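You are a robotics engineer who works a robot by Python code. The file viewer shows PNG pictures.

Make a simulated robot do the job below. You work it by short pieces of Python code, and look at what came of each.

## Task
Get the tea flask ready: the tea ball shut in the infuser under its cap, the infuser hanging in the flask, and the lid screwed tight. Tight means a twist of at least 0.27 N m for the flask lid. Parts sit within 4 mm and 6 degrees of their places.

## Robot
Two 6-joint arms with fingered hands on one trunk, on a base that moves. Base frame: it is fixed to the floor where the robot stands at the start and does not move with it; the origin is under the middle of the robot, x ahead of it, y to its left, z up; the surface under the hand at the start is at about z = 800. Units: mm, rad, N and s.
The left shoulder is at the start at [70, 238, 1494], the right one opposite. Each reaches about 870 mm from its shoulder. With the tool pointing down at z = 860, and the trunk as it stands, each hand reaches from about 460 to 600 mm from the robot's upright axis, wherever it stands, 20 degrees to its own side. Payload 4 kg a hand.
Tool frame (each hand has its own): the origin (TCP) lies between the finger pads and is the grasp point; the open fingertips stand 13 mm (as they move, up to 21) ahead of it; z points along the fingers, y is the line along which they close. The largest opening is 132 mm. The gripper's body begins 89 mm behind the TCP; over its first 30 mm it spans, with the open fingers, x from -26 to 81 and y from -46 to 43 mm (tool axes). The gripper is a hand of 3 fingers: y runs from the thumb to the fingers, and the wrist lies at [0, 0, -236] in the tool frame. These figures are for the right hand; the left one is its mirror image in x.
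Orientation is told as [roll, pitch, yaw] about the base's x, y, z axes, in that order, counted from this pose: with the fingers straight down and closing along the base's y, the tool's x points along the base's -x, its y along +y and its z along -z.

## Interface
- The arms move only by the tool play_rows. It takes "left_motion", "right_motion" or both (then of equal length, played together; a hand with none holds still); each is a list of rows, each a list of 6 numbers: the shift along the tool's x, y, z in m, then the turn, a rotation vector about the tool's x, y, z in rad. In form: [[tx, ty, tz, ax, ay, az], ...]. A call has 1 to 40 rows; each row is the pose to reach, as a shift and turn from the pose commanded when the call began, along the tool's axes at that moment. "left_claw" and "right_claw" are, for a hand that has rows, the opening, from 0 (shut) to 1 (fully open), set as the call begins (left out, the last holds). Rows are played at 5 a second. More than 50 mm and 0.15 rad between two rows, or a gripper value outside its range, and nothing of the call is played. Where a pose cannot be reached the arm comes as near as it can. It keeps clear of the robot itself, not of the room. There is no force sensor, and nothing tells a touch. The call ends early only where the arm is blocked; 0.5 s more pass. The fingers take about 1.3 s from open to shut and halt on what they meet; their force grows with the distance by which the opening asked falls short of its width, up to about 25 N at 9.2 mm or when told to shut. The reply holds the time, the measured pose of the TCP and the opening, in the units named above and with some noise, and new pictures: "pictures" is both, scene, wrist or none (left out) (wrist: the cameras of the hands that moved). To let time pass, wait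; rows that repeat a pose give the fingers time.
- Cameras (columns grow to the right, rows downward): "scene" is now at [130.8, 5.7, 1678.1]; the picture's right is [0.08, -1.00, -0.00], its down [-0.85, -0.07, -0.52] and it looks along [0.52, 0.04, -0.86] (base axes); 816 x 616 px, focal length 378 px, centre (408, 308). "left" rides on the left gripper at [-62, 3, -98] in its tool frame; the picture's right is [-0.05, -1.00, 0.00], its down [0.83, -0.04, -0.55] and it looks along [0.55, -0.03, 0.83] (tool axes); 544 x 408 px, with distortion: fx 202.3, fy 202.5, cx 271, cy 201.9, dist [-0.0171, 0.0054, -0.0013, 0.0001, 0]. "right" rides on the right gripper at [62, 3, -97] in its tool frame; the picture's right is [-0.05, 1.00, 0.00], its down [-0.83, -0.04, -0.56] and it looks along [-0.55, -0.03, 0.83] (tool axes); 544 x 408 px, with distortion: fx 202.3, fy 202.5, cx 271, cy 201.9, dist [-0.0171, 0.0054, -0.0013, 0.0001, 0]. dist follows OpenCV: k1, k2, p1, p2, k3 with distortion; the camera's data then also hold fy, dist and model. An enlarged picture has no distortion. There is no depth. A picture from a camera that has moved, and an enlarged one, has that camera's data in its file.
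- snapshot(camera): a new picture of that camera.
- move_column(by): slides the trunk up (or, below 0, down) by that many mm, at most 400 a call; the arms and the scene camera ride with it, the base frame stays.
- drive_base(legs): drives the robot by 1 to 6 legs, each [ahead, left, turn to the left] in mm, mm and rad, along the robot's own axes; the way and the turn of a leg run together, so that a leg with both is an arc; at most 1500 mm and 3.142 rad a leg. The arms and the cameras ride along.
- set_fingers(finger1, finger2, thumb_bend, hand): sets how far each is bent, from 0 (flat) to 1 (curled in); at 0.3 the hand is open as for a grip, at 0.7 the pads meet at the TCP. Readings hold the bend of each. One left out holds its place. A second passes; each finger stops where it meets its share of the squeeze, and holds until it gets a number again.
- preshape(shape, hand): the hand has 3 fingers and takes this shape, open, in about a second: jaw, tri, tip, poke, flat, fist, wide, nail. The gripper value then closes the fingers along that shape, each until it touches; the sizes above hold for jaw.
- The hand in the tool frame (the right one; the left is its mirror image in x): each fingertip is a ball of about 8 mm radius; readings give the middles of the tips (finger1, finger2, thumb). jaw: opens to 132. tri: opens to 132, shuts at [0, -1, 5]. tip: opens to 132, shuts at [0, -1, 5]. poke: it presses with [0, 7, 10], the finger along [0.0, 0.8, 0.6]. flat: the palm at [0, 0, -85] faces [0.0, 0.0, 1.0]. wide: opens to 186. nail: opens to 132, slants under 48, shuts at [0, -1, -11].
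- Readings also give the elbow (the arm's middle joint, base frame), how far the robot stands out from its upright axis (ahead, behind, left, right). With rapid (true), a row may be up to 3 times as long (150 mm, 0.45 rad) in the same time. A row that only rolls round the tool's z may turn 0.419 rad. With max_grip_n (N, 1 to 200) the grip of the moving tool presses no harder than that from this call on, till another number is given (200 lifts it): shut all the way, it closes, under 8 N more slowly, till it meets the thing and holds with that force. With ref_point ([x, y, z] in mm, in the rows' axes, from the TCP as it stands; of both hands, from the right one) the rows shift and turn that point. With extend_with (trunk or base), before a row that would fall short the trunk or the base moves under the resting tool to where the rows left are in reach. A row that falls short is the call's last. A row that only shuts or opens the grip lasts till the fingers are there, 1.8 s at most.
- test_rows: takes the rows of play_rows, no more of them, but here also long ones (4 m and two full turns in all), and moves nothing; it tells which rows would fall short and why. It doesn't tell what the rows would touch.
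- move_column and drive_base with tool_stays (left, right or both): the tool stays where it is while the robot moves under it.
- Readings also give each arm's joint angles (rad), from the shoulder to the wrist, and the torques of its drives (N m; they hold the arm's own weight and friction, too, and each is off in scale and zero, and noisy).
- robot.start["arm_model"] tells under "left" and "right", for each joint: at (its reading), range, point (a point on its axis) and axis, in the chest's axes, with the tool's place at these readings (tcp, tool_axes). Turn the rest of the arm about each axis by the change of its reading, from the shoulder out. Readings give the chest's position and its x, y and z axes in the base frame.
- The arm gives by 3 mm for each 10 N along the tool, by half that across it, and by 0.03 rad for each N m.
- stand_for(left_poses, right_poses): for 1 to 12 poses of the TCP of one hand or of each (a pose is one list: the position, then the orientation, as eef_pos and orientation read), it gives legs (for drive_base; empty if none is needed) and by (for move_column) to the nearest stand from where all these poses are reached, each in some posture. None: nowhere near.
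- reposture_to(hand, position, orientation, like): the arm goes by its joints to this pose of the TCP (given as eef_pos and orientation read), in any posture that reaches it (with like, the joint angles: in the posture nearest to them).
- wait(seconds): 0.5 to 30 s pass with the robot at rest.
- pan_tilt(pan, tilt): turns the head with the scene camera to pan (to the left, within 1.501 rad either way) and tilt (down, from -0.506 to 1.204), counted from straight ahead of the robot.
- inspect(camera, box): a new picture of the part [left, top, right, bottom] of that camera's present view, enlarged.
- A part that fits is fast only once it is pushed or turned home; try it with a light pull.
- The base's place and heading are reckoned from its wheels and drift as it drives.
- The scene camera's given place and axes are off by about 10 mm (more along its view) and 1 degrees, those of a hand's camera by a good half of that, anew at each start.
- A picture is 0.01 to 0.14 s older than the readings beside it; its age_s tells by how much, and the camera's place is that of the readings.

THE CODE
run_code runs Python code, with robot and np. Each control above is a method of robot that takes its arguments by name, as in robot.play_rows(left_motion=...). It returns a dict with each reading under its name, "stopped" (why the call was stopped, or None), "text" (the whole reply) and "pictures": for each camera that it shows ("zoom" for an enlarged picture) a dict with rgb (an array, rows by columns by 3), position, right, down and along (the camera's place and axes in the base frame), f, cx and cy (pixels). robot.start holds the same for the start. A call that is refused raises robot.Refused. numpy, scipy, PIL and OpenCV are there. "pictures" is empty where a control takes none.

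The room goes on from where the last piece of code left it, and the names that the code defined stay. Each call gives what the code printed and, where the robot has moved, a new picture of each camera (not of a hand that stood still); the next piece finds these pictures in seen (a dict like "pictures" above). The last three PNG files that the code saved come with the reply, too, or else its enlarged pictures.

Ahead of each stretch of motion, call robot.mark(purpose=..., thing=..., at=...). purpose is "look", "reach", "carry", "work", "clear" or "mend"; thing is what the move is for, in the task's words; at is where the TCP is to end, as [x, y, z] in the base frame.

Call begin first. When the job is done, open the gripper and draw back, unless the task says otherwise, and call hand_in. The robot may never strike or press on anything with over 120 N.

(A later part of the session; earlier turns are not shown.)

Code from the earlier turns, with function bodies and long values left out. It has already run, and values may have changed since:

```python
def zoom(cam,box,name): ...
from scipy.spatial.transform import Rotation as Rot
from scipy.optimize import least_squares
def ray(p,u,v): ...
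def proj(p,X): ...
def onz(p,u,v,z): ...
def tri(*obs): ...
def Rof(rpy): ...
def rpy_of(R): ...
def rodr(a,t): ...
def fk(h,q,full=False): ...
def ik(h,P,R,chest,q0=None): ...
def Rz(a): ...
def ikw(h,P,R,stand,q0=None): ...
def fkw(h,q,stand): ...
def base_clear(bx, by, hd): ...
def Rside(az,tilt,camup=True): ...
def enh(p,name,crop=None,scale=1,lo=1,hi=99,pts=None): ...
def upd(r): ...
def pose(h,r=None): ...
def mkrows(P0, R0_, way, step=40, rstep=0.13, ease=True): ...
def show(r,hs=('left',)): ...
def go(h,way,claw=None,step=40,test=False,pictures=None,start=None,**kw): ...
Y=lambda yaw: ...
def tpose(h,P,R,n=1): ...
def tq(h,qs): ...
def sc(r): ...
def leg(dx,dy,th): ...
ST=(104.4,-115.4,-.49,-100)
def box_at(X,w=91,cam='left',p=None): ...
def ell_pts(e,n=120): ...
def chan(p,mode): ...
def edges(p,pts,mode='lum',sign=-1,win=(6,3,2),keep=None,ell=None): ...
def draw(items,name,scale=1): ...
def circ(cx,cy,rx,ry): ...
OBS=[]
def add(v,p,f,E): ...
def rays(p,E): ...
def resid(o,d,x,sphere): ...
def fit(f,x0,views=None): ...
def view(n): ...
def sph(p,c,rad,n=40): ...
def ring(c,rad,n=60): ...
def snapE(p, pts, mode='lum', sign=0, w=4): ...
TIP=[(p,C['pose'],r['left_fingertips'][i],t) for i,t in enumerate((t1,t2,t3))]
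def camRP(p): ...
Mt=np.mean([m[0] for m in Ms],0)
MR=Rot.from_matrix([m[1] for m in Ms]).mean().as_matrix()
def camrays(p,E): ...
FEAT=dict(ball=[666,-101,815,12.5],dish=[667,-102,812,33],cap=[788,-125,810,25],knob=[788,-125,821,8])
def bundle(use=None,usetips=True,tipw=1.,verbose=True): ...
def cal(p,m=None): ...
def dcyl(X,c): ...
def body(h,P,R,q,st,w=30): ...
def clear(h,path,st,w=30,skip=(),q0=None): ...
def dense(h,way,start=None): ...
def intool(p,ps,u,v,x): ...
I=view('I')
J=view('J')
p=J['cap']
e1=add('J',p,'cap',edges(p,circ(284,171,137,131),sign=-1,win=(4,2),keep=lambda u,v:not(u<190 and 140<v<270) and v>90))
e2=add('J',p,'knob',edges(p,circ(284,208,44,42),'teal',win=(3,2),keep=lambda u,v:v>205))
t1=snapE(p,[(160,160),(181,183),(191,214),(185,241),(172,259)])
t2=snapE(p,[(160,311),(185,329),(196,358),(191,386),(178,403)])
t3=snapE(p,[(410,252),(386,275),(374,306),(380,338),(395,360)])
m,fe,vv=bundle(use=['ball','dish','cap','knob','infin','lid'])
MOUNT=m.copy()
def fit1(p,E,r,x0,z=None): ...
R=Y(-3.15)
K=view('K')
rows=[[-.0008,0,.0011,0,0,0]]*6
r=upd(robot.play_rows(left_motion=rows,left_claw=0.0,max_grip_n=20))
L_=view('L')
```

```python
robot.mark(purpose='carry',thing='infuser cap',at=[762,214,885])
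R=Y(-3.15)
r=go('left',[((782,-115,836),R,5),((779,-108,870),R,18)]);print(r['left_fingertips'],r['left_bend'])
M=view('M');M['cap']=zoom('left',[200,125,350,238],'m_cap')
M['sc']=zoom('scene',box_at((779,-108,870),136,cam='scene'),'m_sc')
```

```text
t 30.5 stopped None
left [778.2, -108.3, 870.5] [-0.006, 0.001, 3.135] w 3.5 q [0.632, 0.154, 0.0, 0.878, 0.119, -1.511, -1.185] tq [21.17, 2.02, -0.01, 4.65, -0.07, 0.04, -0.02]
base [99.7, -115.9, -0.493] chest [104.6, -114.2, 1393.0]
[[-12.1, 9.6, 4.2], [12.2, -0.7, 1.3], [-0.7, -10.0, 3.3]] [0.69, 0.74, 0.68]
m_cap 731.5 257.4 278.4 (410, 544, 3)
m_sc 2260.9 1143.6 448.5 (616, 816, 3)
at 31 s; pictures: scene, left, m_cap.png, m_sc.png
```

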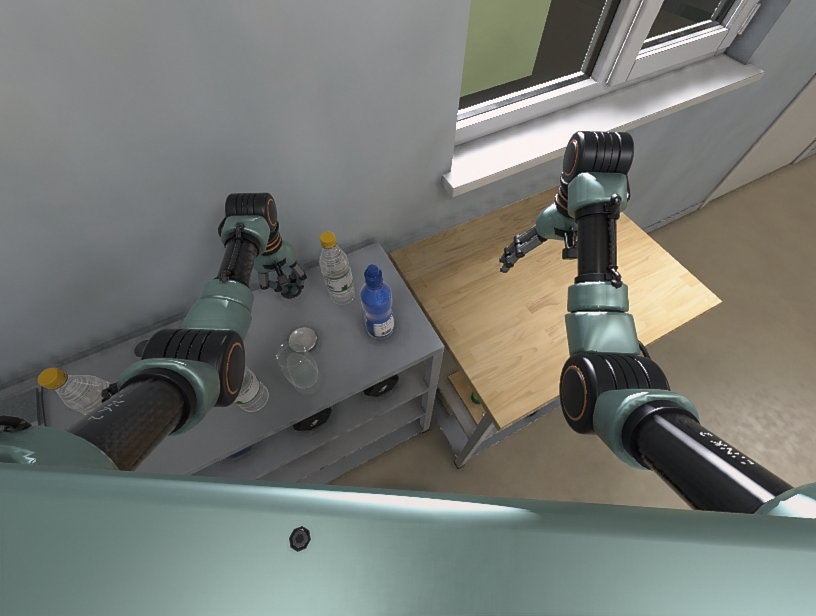

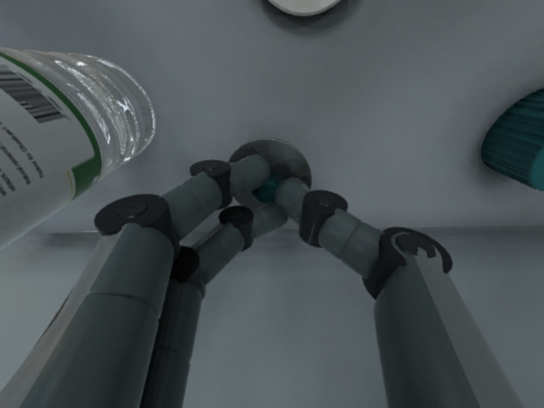

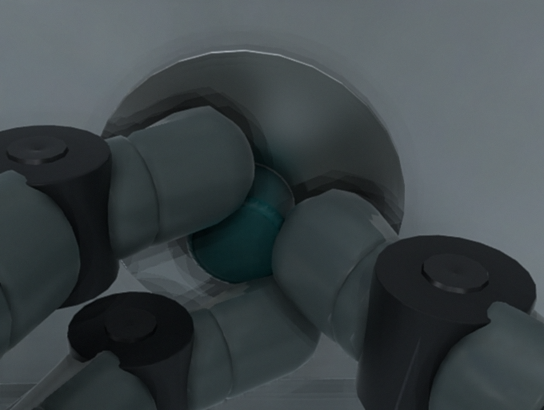

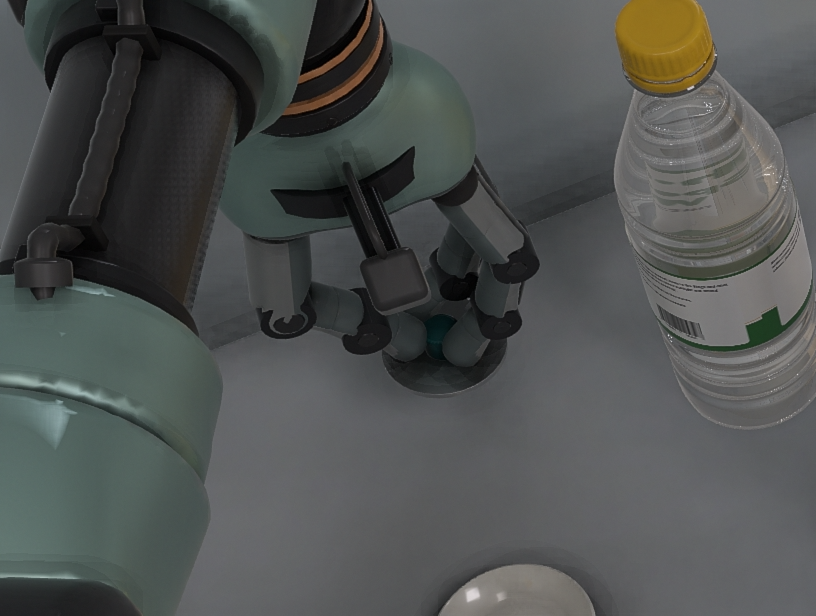

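```python
enh(M['cap'],'e1',(80,30,430,330),3,2,99.5)
enh(L_['cap'],'e2',(100,0,460,320),3,2,99.5)
```

```text
at 31 s; pictures: e1.png, e2.png
```

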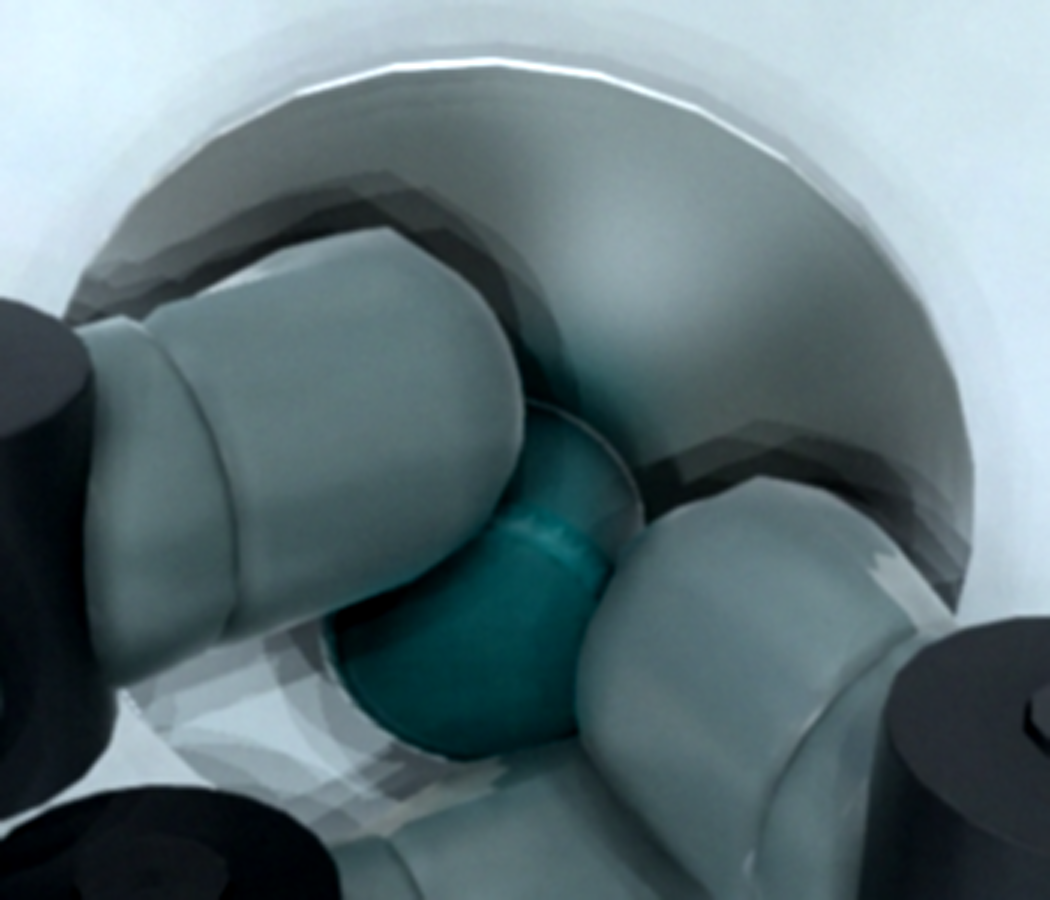

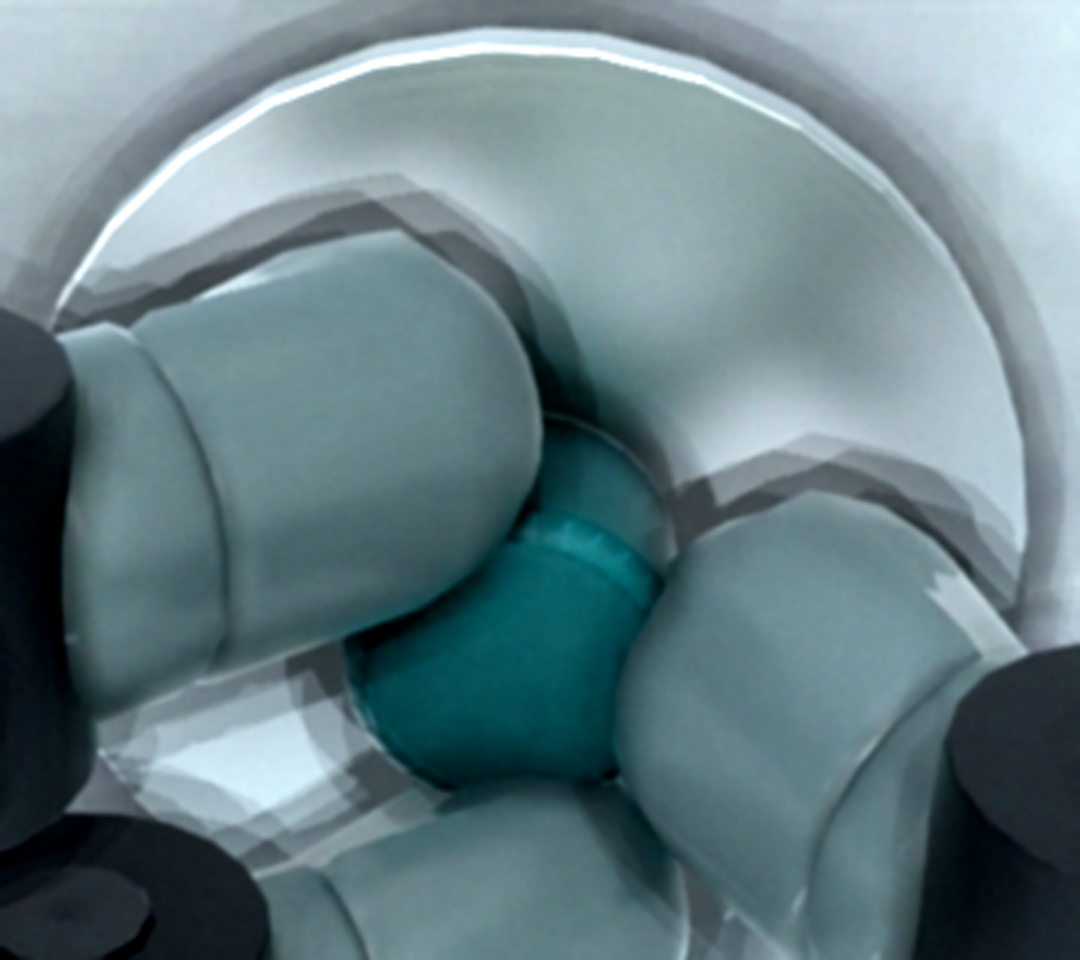

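```python
def toolrays(p,E):
    dR=Rot.from_rotvec(MOUNT[3:]/1000).as_matrix()
    return Mt+MR@MOUNT[:3],camrays(p,E)@(MR@dR).T
def fit_tilt(p,rings,x0=(0,2,13,0,0),prior=None):
    # rings: (edge pts, radius, offset along the axis toward the hand); returns centre in tool frame and tilt
    rs=[(toolrays(p,E),r_,h_) for E,r_,h_ in rings]
    def F(x):
        Rr=Rot.from_rotvec([x[3],x[4],0]).as_matrix();out=[]
        for (o,d),r_,h_ in rs: out.append(resid(Rr.T@(o-x[:3]),d@Rr,np.array([0,0,-h_,r_]),False))
        return np.concatenate(out)
    s=least_squares(F,x0,loss='soft_l1',f_scale=1.5);return s.x,np.std(s.fun)
def un3(pts,x0,y0,s=3): return (np.array(pts,float)+.5)/s-.5+[x0,y0]
dM=un3([(70,310),(85,275),(140,195),(215,135),(300,95),(395,68),(495,63),(600,76),(700,112),(788,163),(862,228),(920,302),(957,385),(973,470),(970,555),(958,612),(133,703),(170,750),(215,787)],80,30)
kM=un3([(330,625),(338,665),(365,712),(410,742),(460,758),(500,755)],80,30)
bM=un3([(535,402),(580,420),(620,460),(640,505)],80,30)
dL=un3([(58,310),(110,230),(180,160),(270,103),(375,66),(485,48),(600,53),(705,80),(800,125),(882,190),(947,265),(995,350),(1022,445),(1028,540),(1020,600),(105,755),(150,810)],100,0)
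kL=un3([(347,650),(355,695),(385,742),(425,775)],100,0)
bL=un3([(550,415),(600,432),(645,470),(670,520)],100,0)
for p,d_,k_,b_ in((L_['cap'],dL,kL,bL),(M['cap'],dM,kM,bM)):
    x,s=fit_tilt(p,[(d_,23.9,0),(k_,7.3,10.3),(b_,7.3,0)]);print(x[:3],np.degrees(x[3:]),s)
    x,s=fit_tilt(p,[(d_,23.9,0)]);print('  disc only',x[:3],np.degrees(x[3:]),s)
```

```text
[-1.63  1.7  12.84] [1.64 1.85] 0.6224798224698027
  disc only [-1.73  1.77 12.45] [152.18 101.25] 0.3786873277878216
[-1.66  2.98 14.05] [ 4.94 -1.81] 0.8755471624571421
  disc only [-1.69  3.03 13.81] [179.45 -48.98] 0.6210072887242631
at 31 s; pictures: none, as the robot has not moved
```

```python
CT=np.array([-1.66,2.98,14.05]);Rr=Rot.from_rotvec(np.radians([4.2,-2.6,0])).as_matrix()
Rc_=Y(-2.85)@Rr.T
INF=np.array([760.9,215.6,857.7])
T=INF+[0,0,8.3+14]-Rc_@CT;print(T)
way=[((770,-40,900),Y(-3.1)),((761,110,908),Y(-2.95)@Rr.T),(T+[0,-15,8],Rc_),(T,Rc_,8)]
clear('left',dense('left',way),ST,10)
r=go('left',way,test=True);assert r['text'].startswith('every')
r=go('left',way);print(r['left_fingertips'])
N=view('N');N['cap']=zoom('left',[200,105,350,218],'n_cap')
N['sc']=zoom('scene',[80,290,216,393],'n_sc')
```

```text
[760.73 219.73 893.85]
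joint margin 0.34 {'A': (68, 'fore', [768.0, -15.0, 901.0]), 'C': (27, 'fing', [761.0, 220.0, 894.0]), 'B': (44, 'fing', [775.0, -86.0, 880.0]), 'blue': (141, 'fing', [775.0, -86.0, 880.0]), 'flask': (96, 'cam', [775.0, -86.0, 880.0]), 'wall': (19, 'wrist', [775.0, -86.0, 880.0])}
12 every row is in reach
left fingertips at the last pose, as now bent (base frame): [[753.0, 206.0, 888.0], [772.0, 224.0, 891.0], [758.0, 229.0, 889.0]]
t 33.7 stopped None
left [760.9, 220.1, 892.9] [0.072, 0.04, -2.852] w 3.3 q [0.098, 0.897, 0.0, 1.157, 0.956, -1.34, -1.126] tq [10.61, 11.2, -0.13, 3.18, -0.1, 0.02, 0.03]
base [99.7, -115.9, -0.493] chest [104.3, -113.0, 1395.3]
[[-12.1, 9.6, 4.2], [12.1, -0.8, 2.5], [0.0, -8.6, 2.1]]
n_cap 730.7 257.4 350.9 (410, 544, 3)
n_sc 2260.9 1963.0 107.7 (616, 816, 3)
at 34 s; pictures: scene, left, n_cap.png, n_sc.png
```

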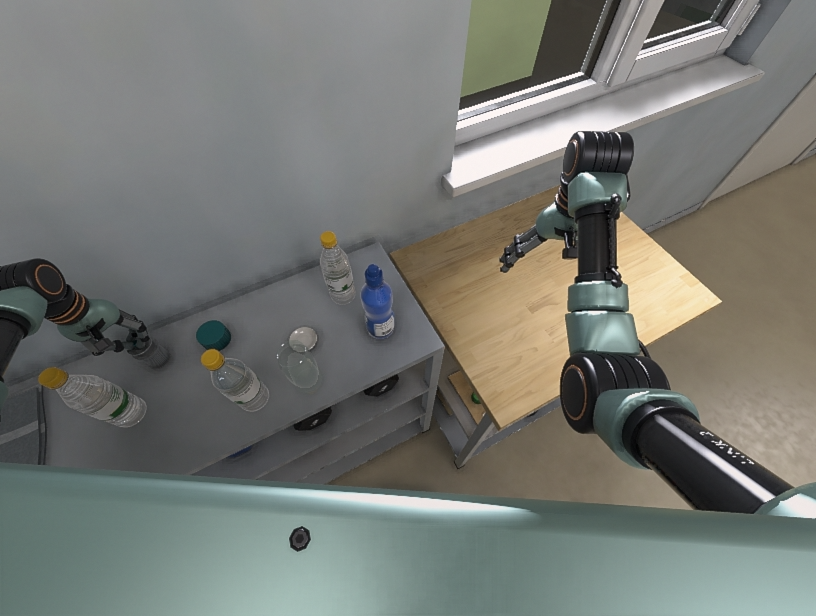

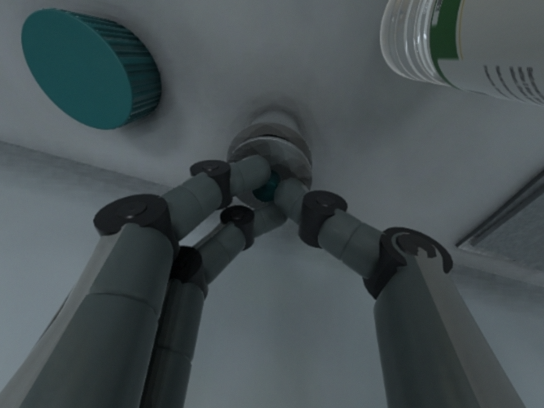

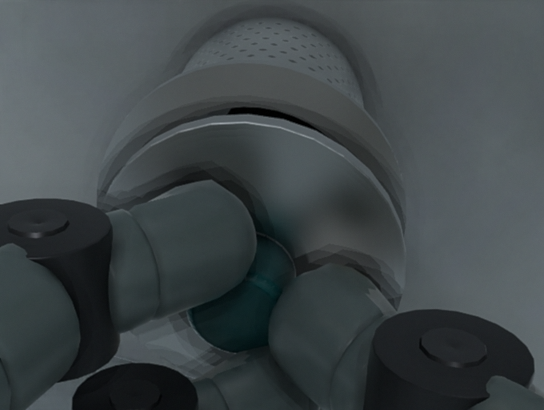

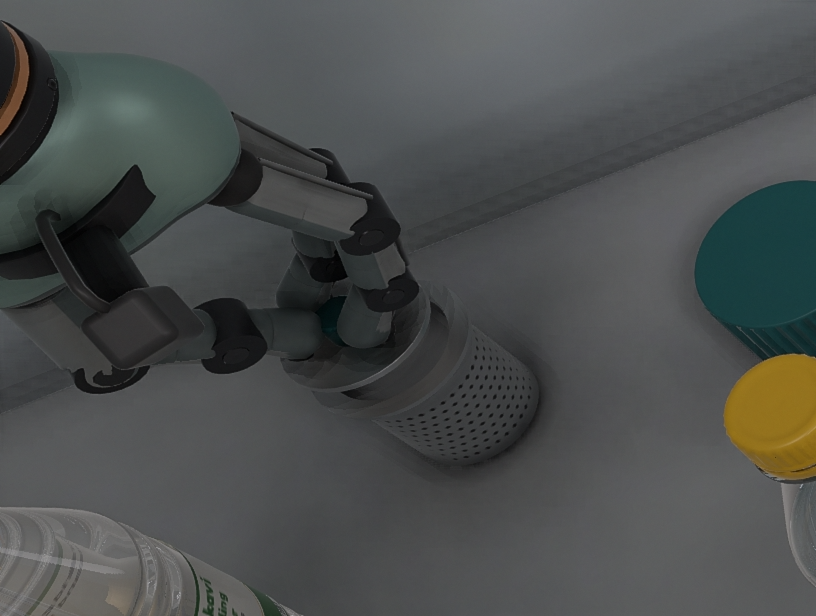

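```python
enh(N['cap'],'e1',(80,50,430,390),3,2,99.5)
enh(N['sc'],'e2',(260,260,500,440),4,2,99.5)
```

```text
at 34 s; pictures: e1.png, e2.png
```

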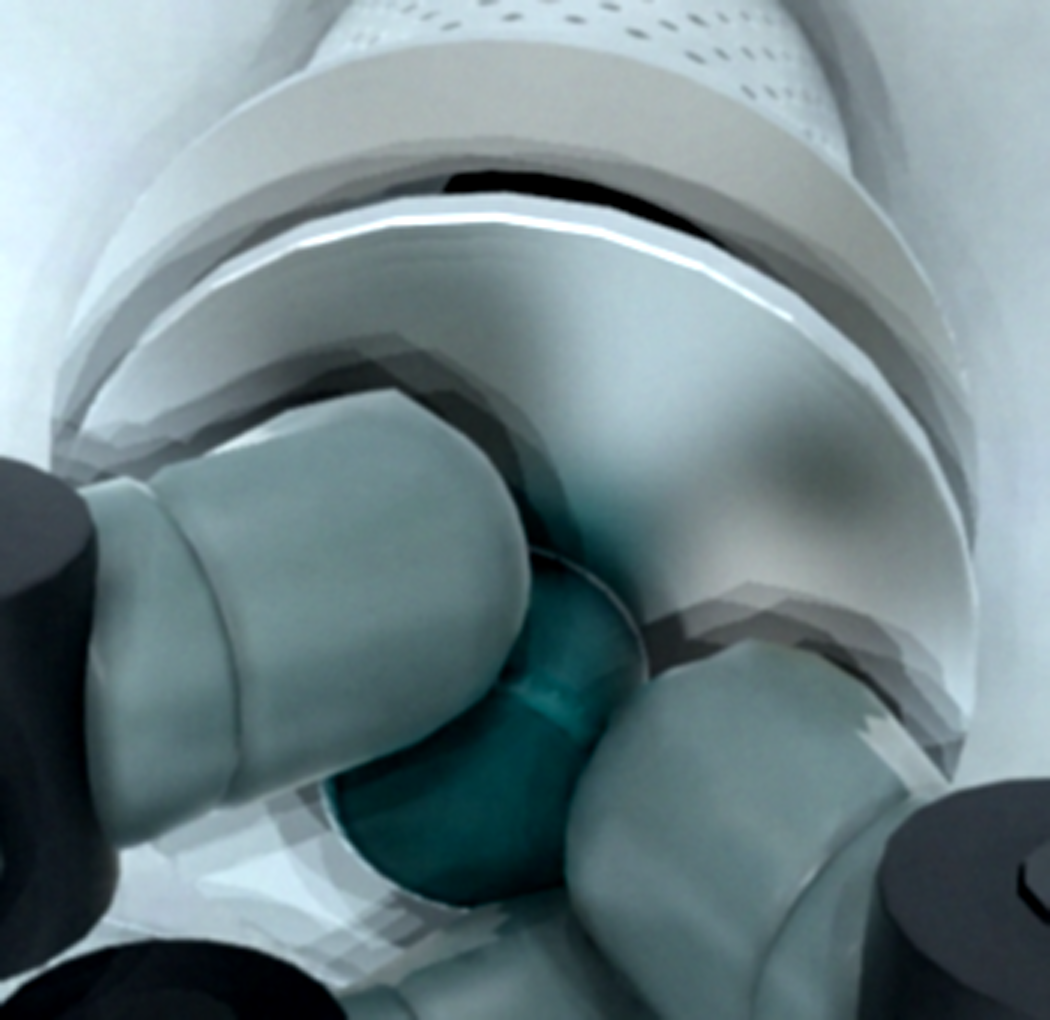

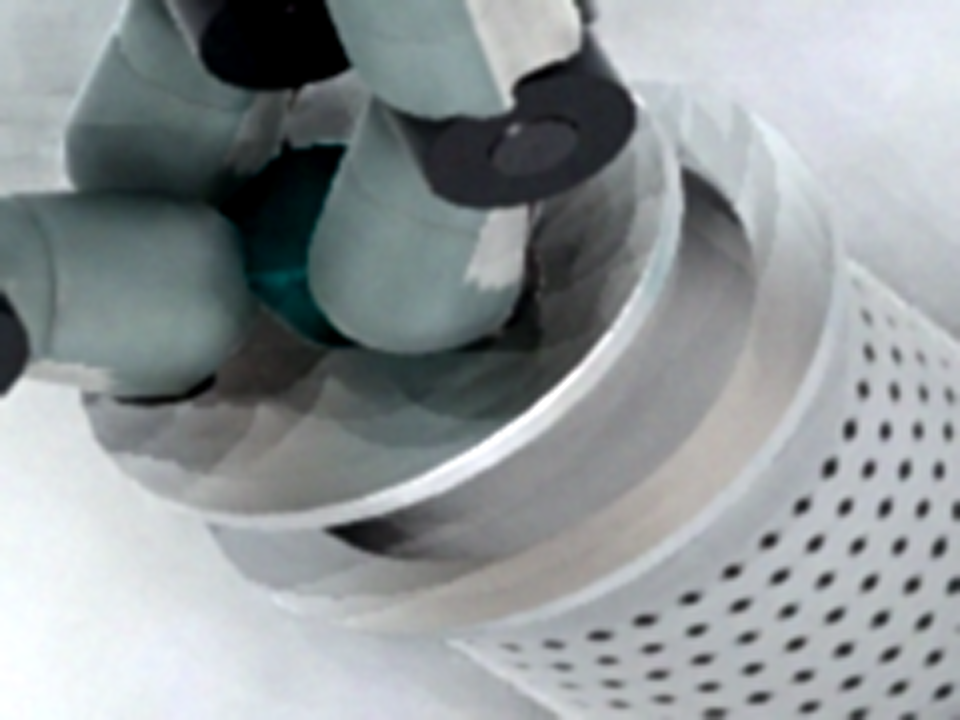

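```python
dN=un3([(80,440),(130,365),(210,292),(300,247),(390,220),(490,218),(600,233),(700,268),(795,322),(868,390),(925,465),(962,550),(976,640),(968,725),(955,778)],80,50)
kN=un3([(328,790),(342,835),(375,872),(420,897),(470,908)],80,50)
bN=un3([(535,548),(580,570),(620,605),(645,660)],80,50)
x,s=fit_tilt(N['cap'],[(dN,23.9,0),(kN,7.3,10.3),(bN,7.3,0)]);print(x[:3],np.degrees(x[3:]),s)
P,R=N['pose'];Rr2=Rot.from_rotvec([x[3],x[4],0]).as_matrix()
print('cap centre',P+R@x[:3],'axis',-(R@Rr2)[:,2])
fo=un3([(60,365),(130,220),(210,133),(300,75),(400,45),(500,41),(600,50),(700,83),(800,135),(880,215),(945,315),(972,420)],80,50)
print('flange',fit1(N['cap'],fo,27,INF,z=856.5))
# head camera: calibrate on the flange, then fit the cap's disc
ps=I['sc'];ei=edges(ps,[(328,365),(345,320),(400,296),(440,310),(448,335),(420,385),(365,400),(338,388)],sign=1,win=(4,2))
o,d=rays(ps,ei);s=least_squares(lambda x:resid(o,d,np.r_[x,20.41],False),INF);INFS=s.x;print('scene sees mouth at',INFS)
ds=un3([(85,400),(110,462),(160,500),(240,520),(330,508),(420,480),(510,430),(590,355),(650,270),(672,190),(655,125)],260,260,4)
o,d=rays(N['sc'],ds)
def F(y):
    Q=Rot.from_rotvec([y[3],y[4],0]).as_matrix();return np.r_[resid(Q.T@(o-y[:3]),d@Q,np.array([0,0,0,23.9]),False)/.3,(y[2]-(INFS[2]+21))/1.5]
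s=least_squares(F,np.r_[INFS+[0,0,21],0,0]);print('cap rel mouth',s.x[:3]-INFS,'axis',Rot.from_rotvec([s.x[3],s.x[4],0]).as_matrix()[:,2])
```

```text
[-2.12  2.86 14.46] [ 7.05 -5.23] 0.7919581234339552
cap centre [760.52 215.93 878.61] axis [ 0.06 -0.03  1.  ]
flange [762.71 215.93  27.28]
scene sees mouth at [761.47 212.46 840.05]
cap rel mouth [-3.76 -0.54 21.05] axis [ 0.12 -0.01  0.99]
at 34 s; pictures: none, as the robot has not moved
```

```python
CT=x[:3].copy()
P,R=N['pose'];R2=Rot.from_rotvec([-.012,-.072,0]).as_matrix()@R
cc=np.array([762.6,215.9,0])
way=[(cc+[0,0,872]-R2@CT,R2,4),(cc+[0,0,862.5]-R2@CT,R2,3.5)]
clear('left',dense('left',way),ST,10)
r=go('left',way);print(r['left_fingertips'])
O=view('O');O['cap']=zoom('left',[200,105,350,218],'o_cap')
O['sc']=zoom('scene',[80,290,216,393],'o_sc')
enh(O['sc'],'e2',(260,260,560,480),3,2,99.5)
```

```text
joint margin 0.77 {'A': (147, 'cam', [762.0, 220.0, 877.0]), 'C': (14, 'cam', [762.0, 220.0, 877.0]), 'B': (353, 'fing', [762.0, 220.0, 886.0]), 'blue': (419, 'fing', [762.0, 220.0, 877.0]), 'flask': (263, 'cam', [762.0, 220.0, 877.0]), 'wall': (39, 'wrist', [762.0, 220.0, 877.0])}
t 35.2 stopped None
left [761.9, 219.4, 876.9] [0.114, 0.108, -2.844] w 3.3 q [0.028, 0.897, 0.0, 1.182, 0.979, -1.208, -1.114] tq [9.43, 10.88, -0.05, 2.96, -0.1, 0.13, -0.01]
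base [99.7, -115.9, -0.493] chest [103.9, -112.9, 1395.2]
[[-12.1, 9.6, 4.2], [12.1, -0.8, 2.5], [0.0, -8.6, 2.1]]
o_cap 730.7 257.4 350.9 (410, 544, 3)
o_sc 2260.9 1963.0 107.7 (616, 816, 3)
at 35 s; pictures: scene, left, o_cap.png, o_sc.png, e2.png
```

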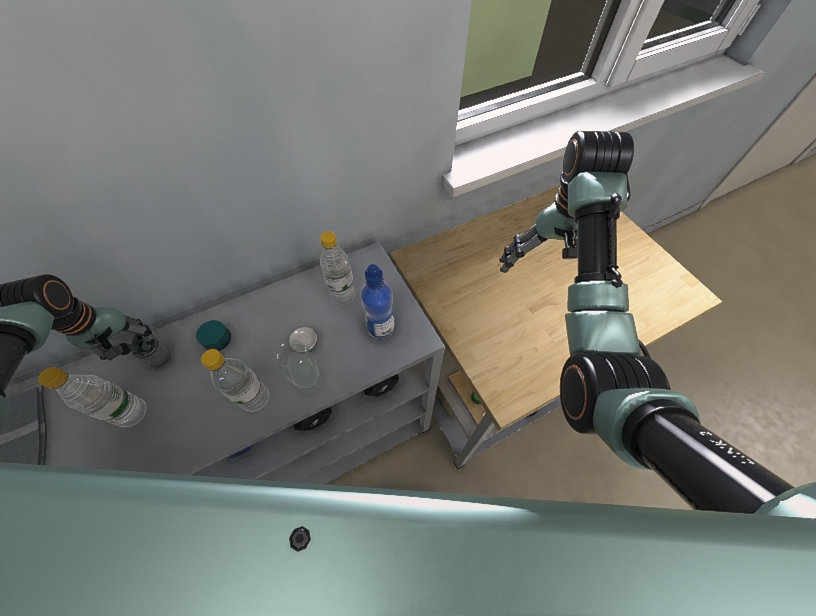

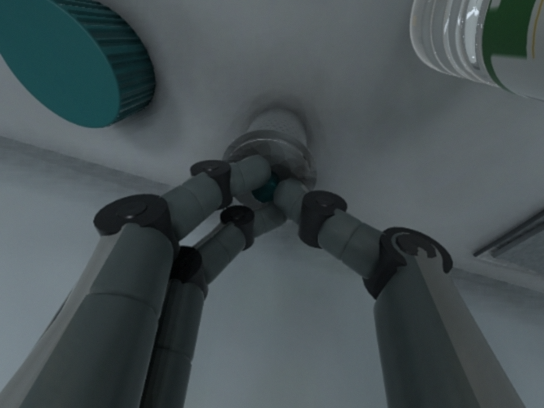

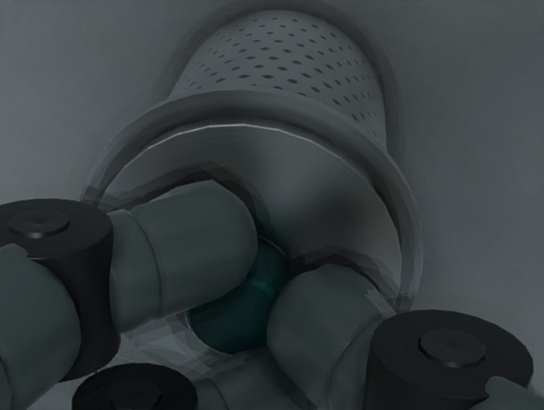

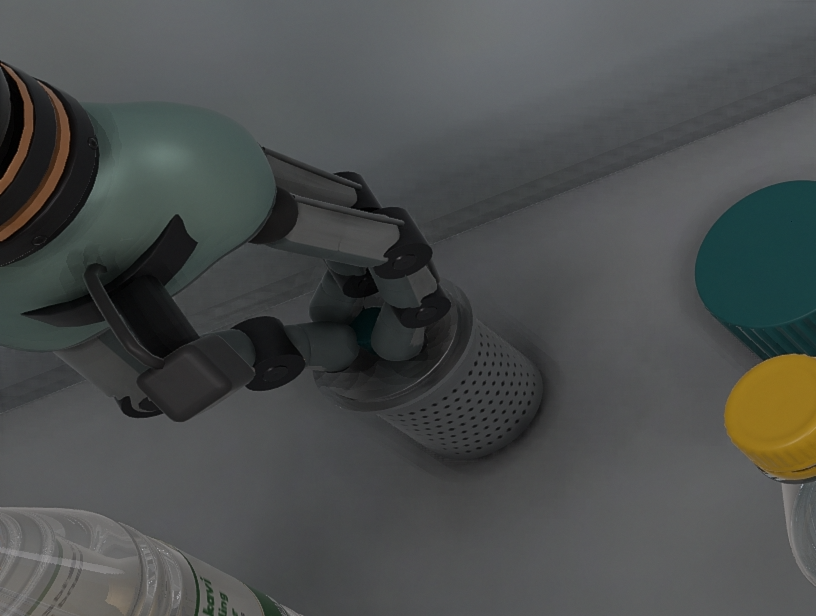

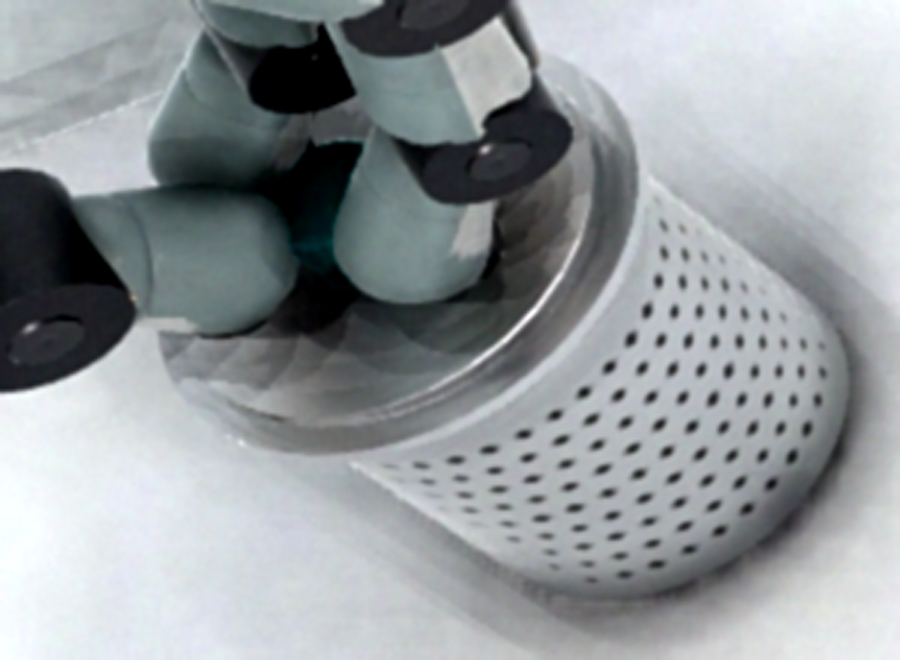

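```python
robot.mark(purpose='work',thing='infuser cap',at=[761.5,219.5,867])
P,R=pose('left');print(P)
r=go('left',[(P+[-.5,0,-10],R,2),(P+[-.5,0,-10],R)]);print(r['left_fingertips'])
Q=view('Q');Q['cap']=zoom('left',[200,105,350,218],'q_cap')
Q['sc']=zoom('scene',[80,290,216,393],'q_sc')
enh(Q['sc'],'e2',(260,260,560,480),3,2,99.5)
```

```text
[761.9 219.4 876.9]
t 37.0 stopped None
left [761.7, 219.1, 875.1] [0.115, 0.114, -2.845] w 3.3 q [0.042, 0.887, 0.0, 1.162, 0.97, -1.203, -1.127] tq [2.95, 6.85, -0.37, 0.75, -0.33, -0.02, -0.02]
base [99.7, -115.9, -0.493] chest [99.8, -114.1, 1394.9]
[[-12.1, 9.6, 4.2], [12.1, -0.8, 2.5], [0.0, -8.6, 2.1]]
q_cap 730.7 257.4 350.9 (410, 544, 3)
q_sc 2260.9 1963.0 107.7 (616, 816, 3)
at 37 s; pictures: scene, q_cap.png, q_sc.png, e2.png
```

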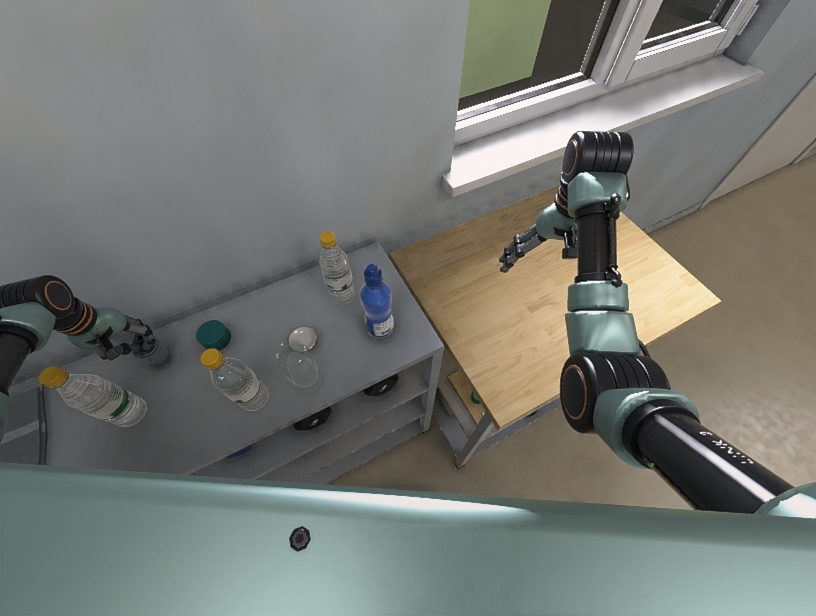

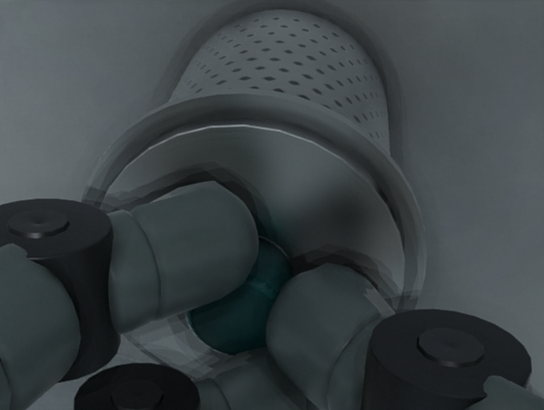

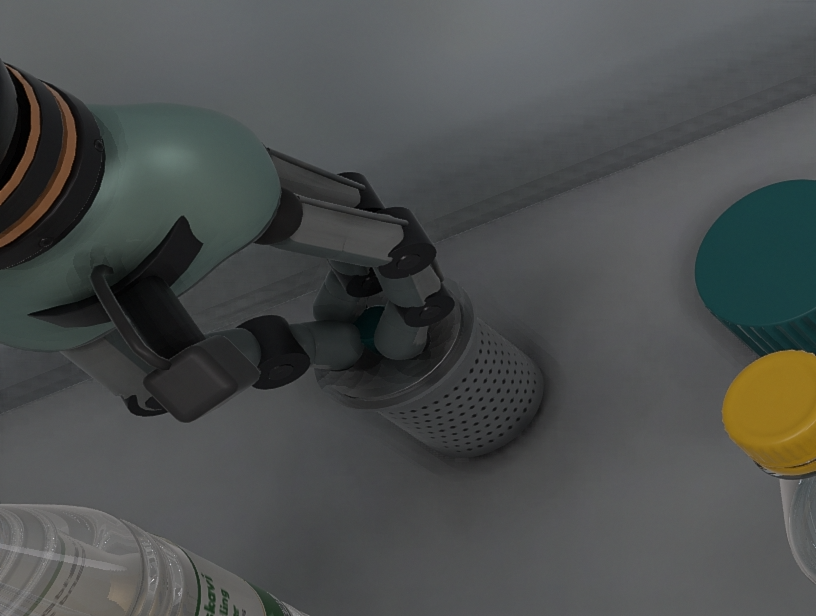

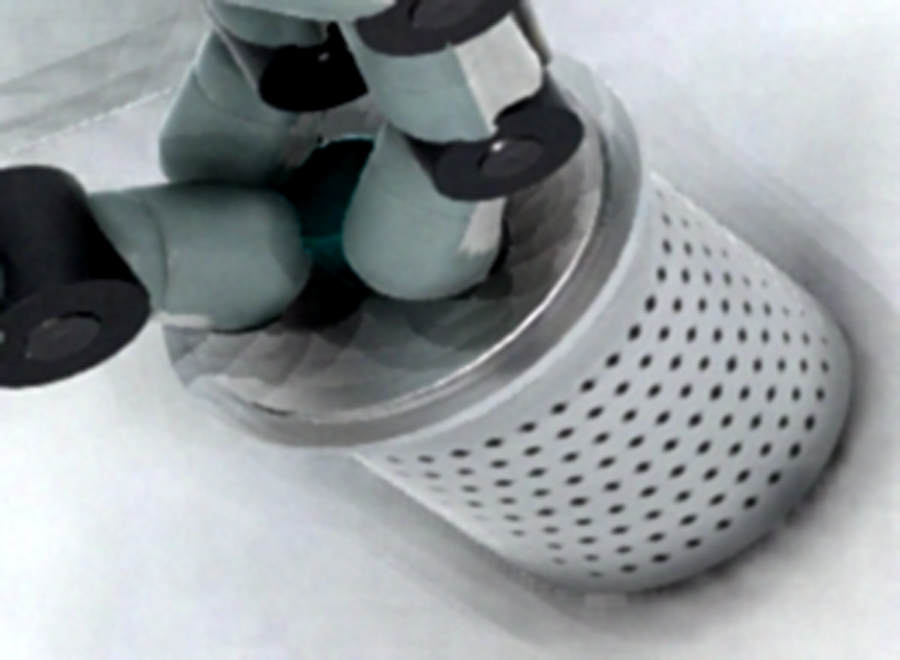

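```python
Q['cap2']=zoom('left',[215,120,330,207],'q_cap2')
enh(Q['cap2'],'e1',(0,30,544,380),2,2,99.5)
Q['sc2']=zoom('scene',[120,325,180,370],'q_sc2')
```

```text
q_cap2 951.8 264.7 385.4 (410, 544, 3)
q_sc2 5141.3 3916.8 -229.2 (616, 816, 3)
at 37 s; pictures: q_cap2.png, e1.png, q_sc2.png
```

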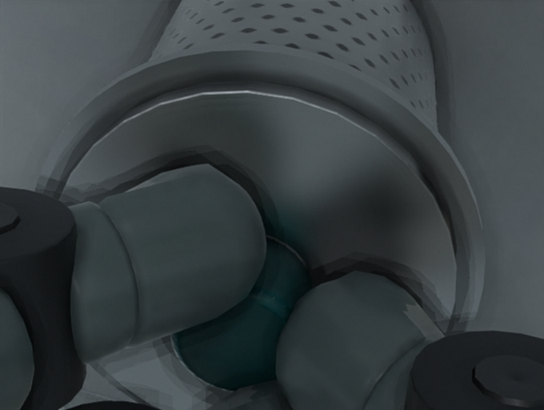

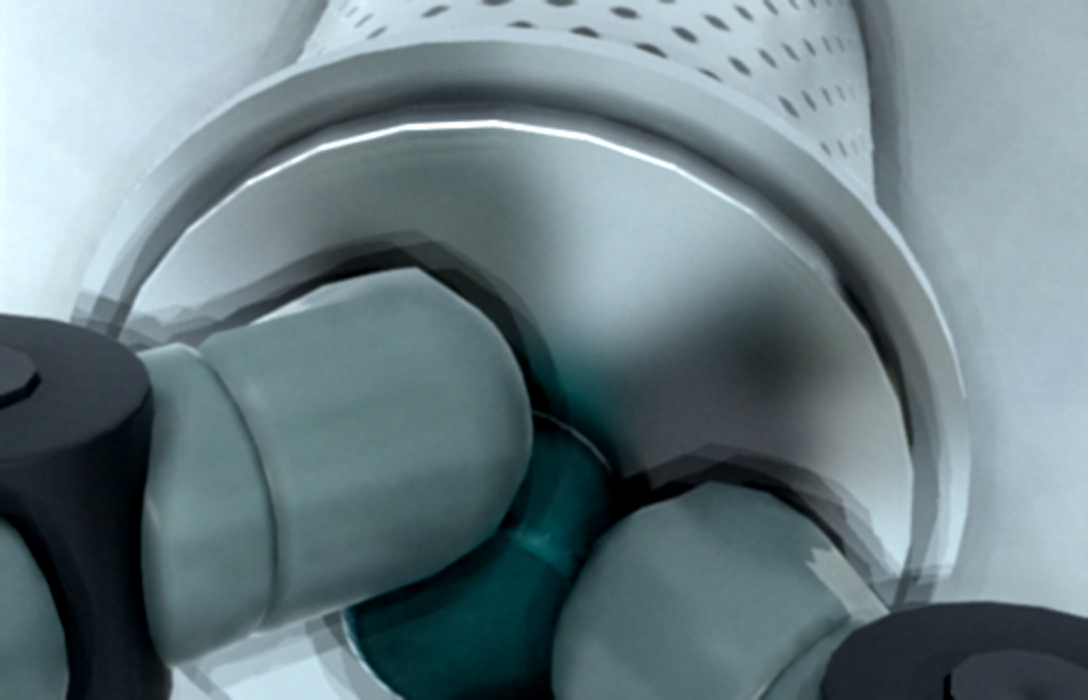

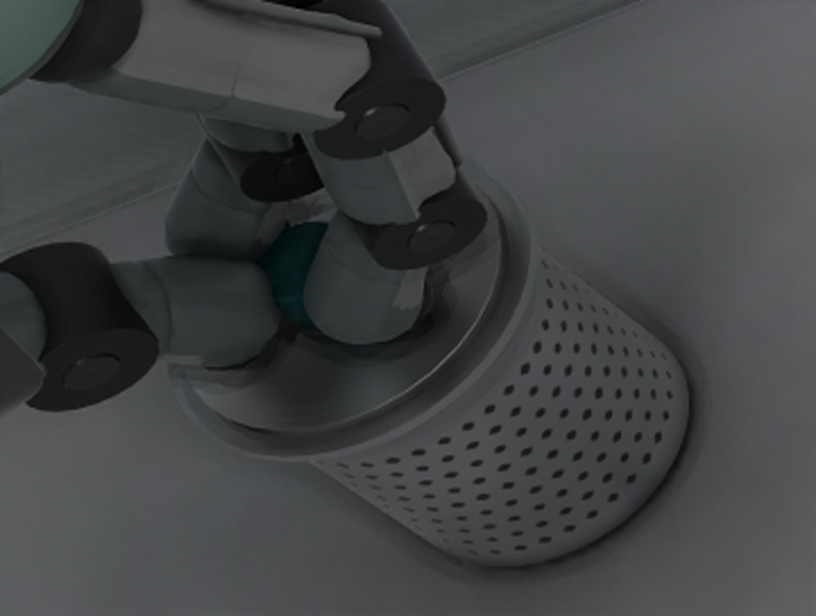

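```python
dQ=un3([(135,305),(180,240),(247,185),(325,147),(405,127),(495,123),(585,137),(670,167),(750,210),(820,272),(870,338),(900,405),(911,470),(908,550)],0,30,2)
fQ=un3([(85,285),(125,205),(190,135),(250,88),(300,63),(400,44),(500,38),(600,48),(700,74),(790,125),(875,200),(930,285),(960,370),(969,450),(962,530)],0,30,2)
kQ=un3([(345,615),(358,655),(390,695)],0,30,2);bQ=un3([(535,412),(575,432),(608,465)],0,30,2)
p=Q['cap2'];rs=[toolrays(p,E) for E in(dQ,fQ,kQ,bQ)]
def F(x):
    Rr=Rot.from_rotvec([x[3],x[4],0]).as_matrix()
    cs=[[0,0,0,23.9],[x[7],x[8],x[5],x[6]],[0,0,-10.3,7.3],[0,0,0,7.3]]
    return np.concatenate([resid(Rr.T@(o-x[:3]),d@Rr,np.array(c),False) for (o,d),c in zip(rs,cs)]+[[(x[6]-27.15)/.1,x[7]/.1,x[8]/.1]])
s=least_squares(F,[-2,3,14,.1,-.1,3,27.2,0,0]);print(s.x,np.degrees(s.x[3:5]),np.std(s.fun))
P,R=Q['pose'];print(P+R@s.x[:3],-(R@Rot.from_rotvec([s.x[3],s.x[4],0]).as_matrix())[:,2])
# flange thickness: near-side silhouette against far-side silhouette, from the earlier clear view
p=I['inf'];near=snapE(p,[(170,98),(215,66),(275,57),(335,66),(385,97)],w=3);far=[E for v,pp,f,E in OBS if v=='I' and f=='infout'][0]
inn=[E for v,pp,f,E in OBS if v=='I' and f=='infin'][0];c=fit1(p,inn,20.41,INF);print(c)
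o,d=rays(cal(p),far);rr=least_squares(lambda x:resid(o,d,np.r_[c,x[0]],False),[27]).x[0]
o,d=rays(cal(p),near);print('flange r',rr,'thickness',least_squares(lambda x:resid(o,d,np.r_[c[:2],c[2]-x[0],rr],False),[1]).x)
```

```text
[-2.21  3.08 13.73  0.11 -0.12  3.9  27.14  0.03 -0.14] [ 6.19 -6.98] 1.0715038634228031
[762.4  214.47 861.65] [0.01 0.01 1.  ]
[761.3  215.73 858.  ]
flange r 27.136055516030577 thickness [1.13]
at 37 s; pictures: none, as the robot has not moved
```

```python
P,R=pose('left');Pc=np.array([761.4,219.4,866.9])
r=go('left',[(Pc+[0,0,9],R,5),(Pc+[0,0,14],R,2.5)],start=(Pc,R));print(r['left_fingertips'])
U=view('U');U['cap']=zoom('left',[215,120,330,207],'u_cap')
U['sc']=zoom('scene',[120,325,180,370],'u_sc')
```

```text
t 38.2 stopped None
left [761.8, 219.8, 880.0] [0.111, 0.108, -2.844] w 2.8 q [0.019, 0.909, 0.0, 1.197, 0.988, -1.213, -1.101] tq [9.13, 11.68, -0.17, 3.08, 0.03, 0.25, 0.02]
base [99.7, -115.9, -0.493] chest [103.5, -112.7, 1395.1]
[[-12.1, 9.6, 4.2], [12.1, -0.8, 2.5], [0.0, -8.6, 2.1]]
u_cap 951.8 264.7 385.4 (410, 544, 3)
u_sc 5141.3 3916.8 -229.2 (616, 816, 3)
at 38 s; pictures: scene, left, u_cap.png, u_sc.png
```

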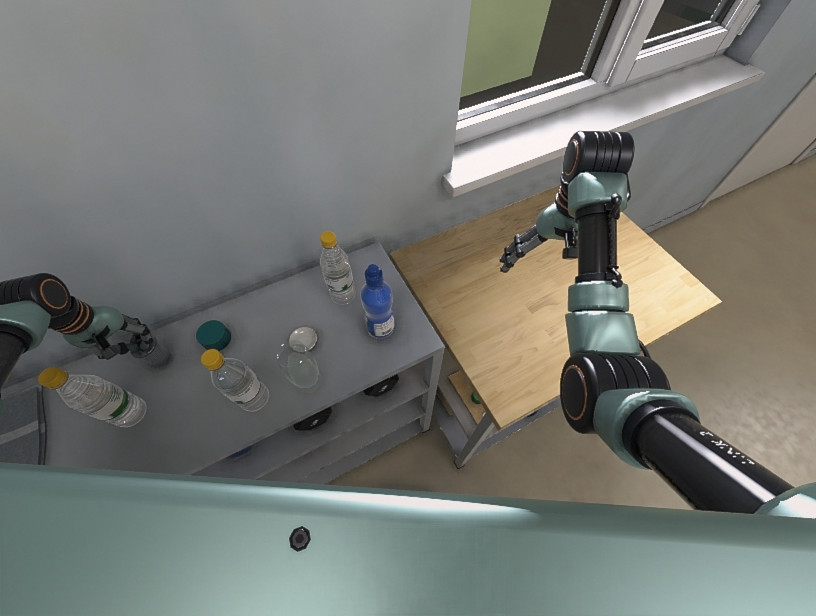

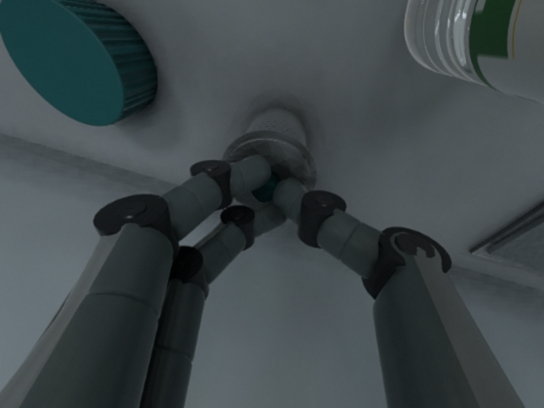

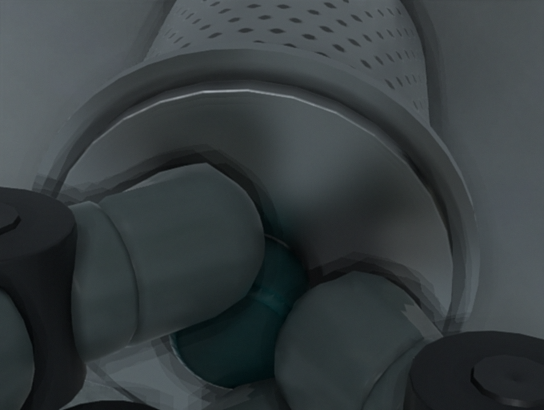

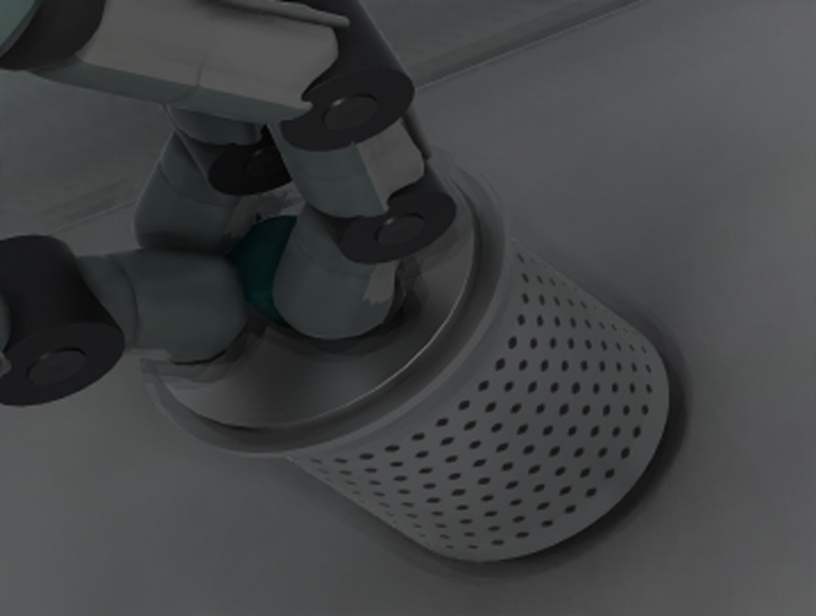

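```python
robot.mark(purpose='reach',thing='infuser',at=[762,215,860])
P,R=pose('left')
r=go('left',[(P+[0,0,-4],R,2)])
r=upd(robot.play_rows(left_motion=[[0]*6]*3,left_claw=15/132));show(r);print(r['left_fingertips'])
P,R=pose('left')
way=[(P+[0,0,9],R,9),((762.3,215,886),Y(-2.85),20)]
clear('left',dense('left',way+[((762.3,215,860),Y(-2.85))]),ST,70)
rows=mkrows(P,R,way,rstep=.06)
r=upd(robot.play_rows(left_motion=rows+rows[-1:]*2,left_claw=70/132));show(r);print(r['left_fingertips'])
V=view('V');V['inf']=zoom('left',box_at((762,215,860),140,p=cal(V['full'])),'v_inf')
V['sc']=zoom('scene',[80,290,216,393],'v_sc')
```

```text
t 39.1 stopped None
left [763.0, 219.8, 876.5] [0.111, 0.108, -2.844] w 2.8 q [0.028, 0.897, 0.0, 1.183, 0.979, -1.21, -1.11] tq [9.71, 11.53, -0.2, 3.02, -0.06, 0.25, -0.03]
base [99.7, -115.9, -0.493] chest [103.7, -112.6, 1395.2]
t 41.2 stopped None
left [763.0, 219.5, 877.0] [0.113, 0.108, -2.844] w 17.1 q [0.028, 0.899, 0.0, 1.185, 0.979, -1.21, -1.11] tq [8.45, 11.13, -0.24, 2.81, -0.08, 0.14, -0.03]
base [99.7, -115.9, -0.493] chest [103.4, -112.9, 1395.2]
[[-12.3, 21.5, 6.5], [12.3, 13.7, 4.0], [0.0, -16.1, 3.6]]
joint margin 0.56 {'A': (144, 'cam', [762.0, 215.0, 860.0]), 'C': (18, 'cam', [763.0, 220.0, 886.0]), 'B': (336, 'fing', [762.0, 215.0, 860.0]), 'blue': (405, 'fing', [762.0, 215.0, 886.0]), 'flask': (257, 'cam', [762.0, 215.0, 860.0]), 'wall': (9, 'wrist', [762.0, 215.0, 886.0])}
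t 43.1 stopped None
left [761.0, 216.1, 885.8] [-0.002, -0.003, -2.849] w 76.1 q [0.202, 0.82, 0.0, 1.084, 0.808, -1.436, -1.141] tq [11.65, 10.41, -0.12, 3.35, -0.04, 0.1, -0.02]
base [99.7, -115.9, -0.493] chest [103.8, -112.8, 1395.2]
[[-12.1, 47.3, 4.5], [12.3, 41.8, 4.3], [0.5, -43.8, 3.9]]
v_inf 783.5 264.2 299.3 (410, 544, 3)
v_sc 2260.9 1963.0 107.7 (616, 816, 3)
at 43 s; pictures: scene, left, v_inf.png, v_sc.png
```

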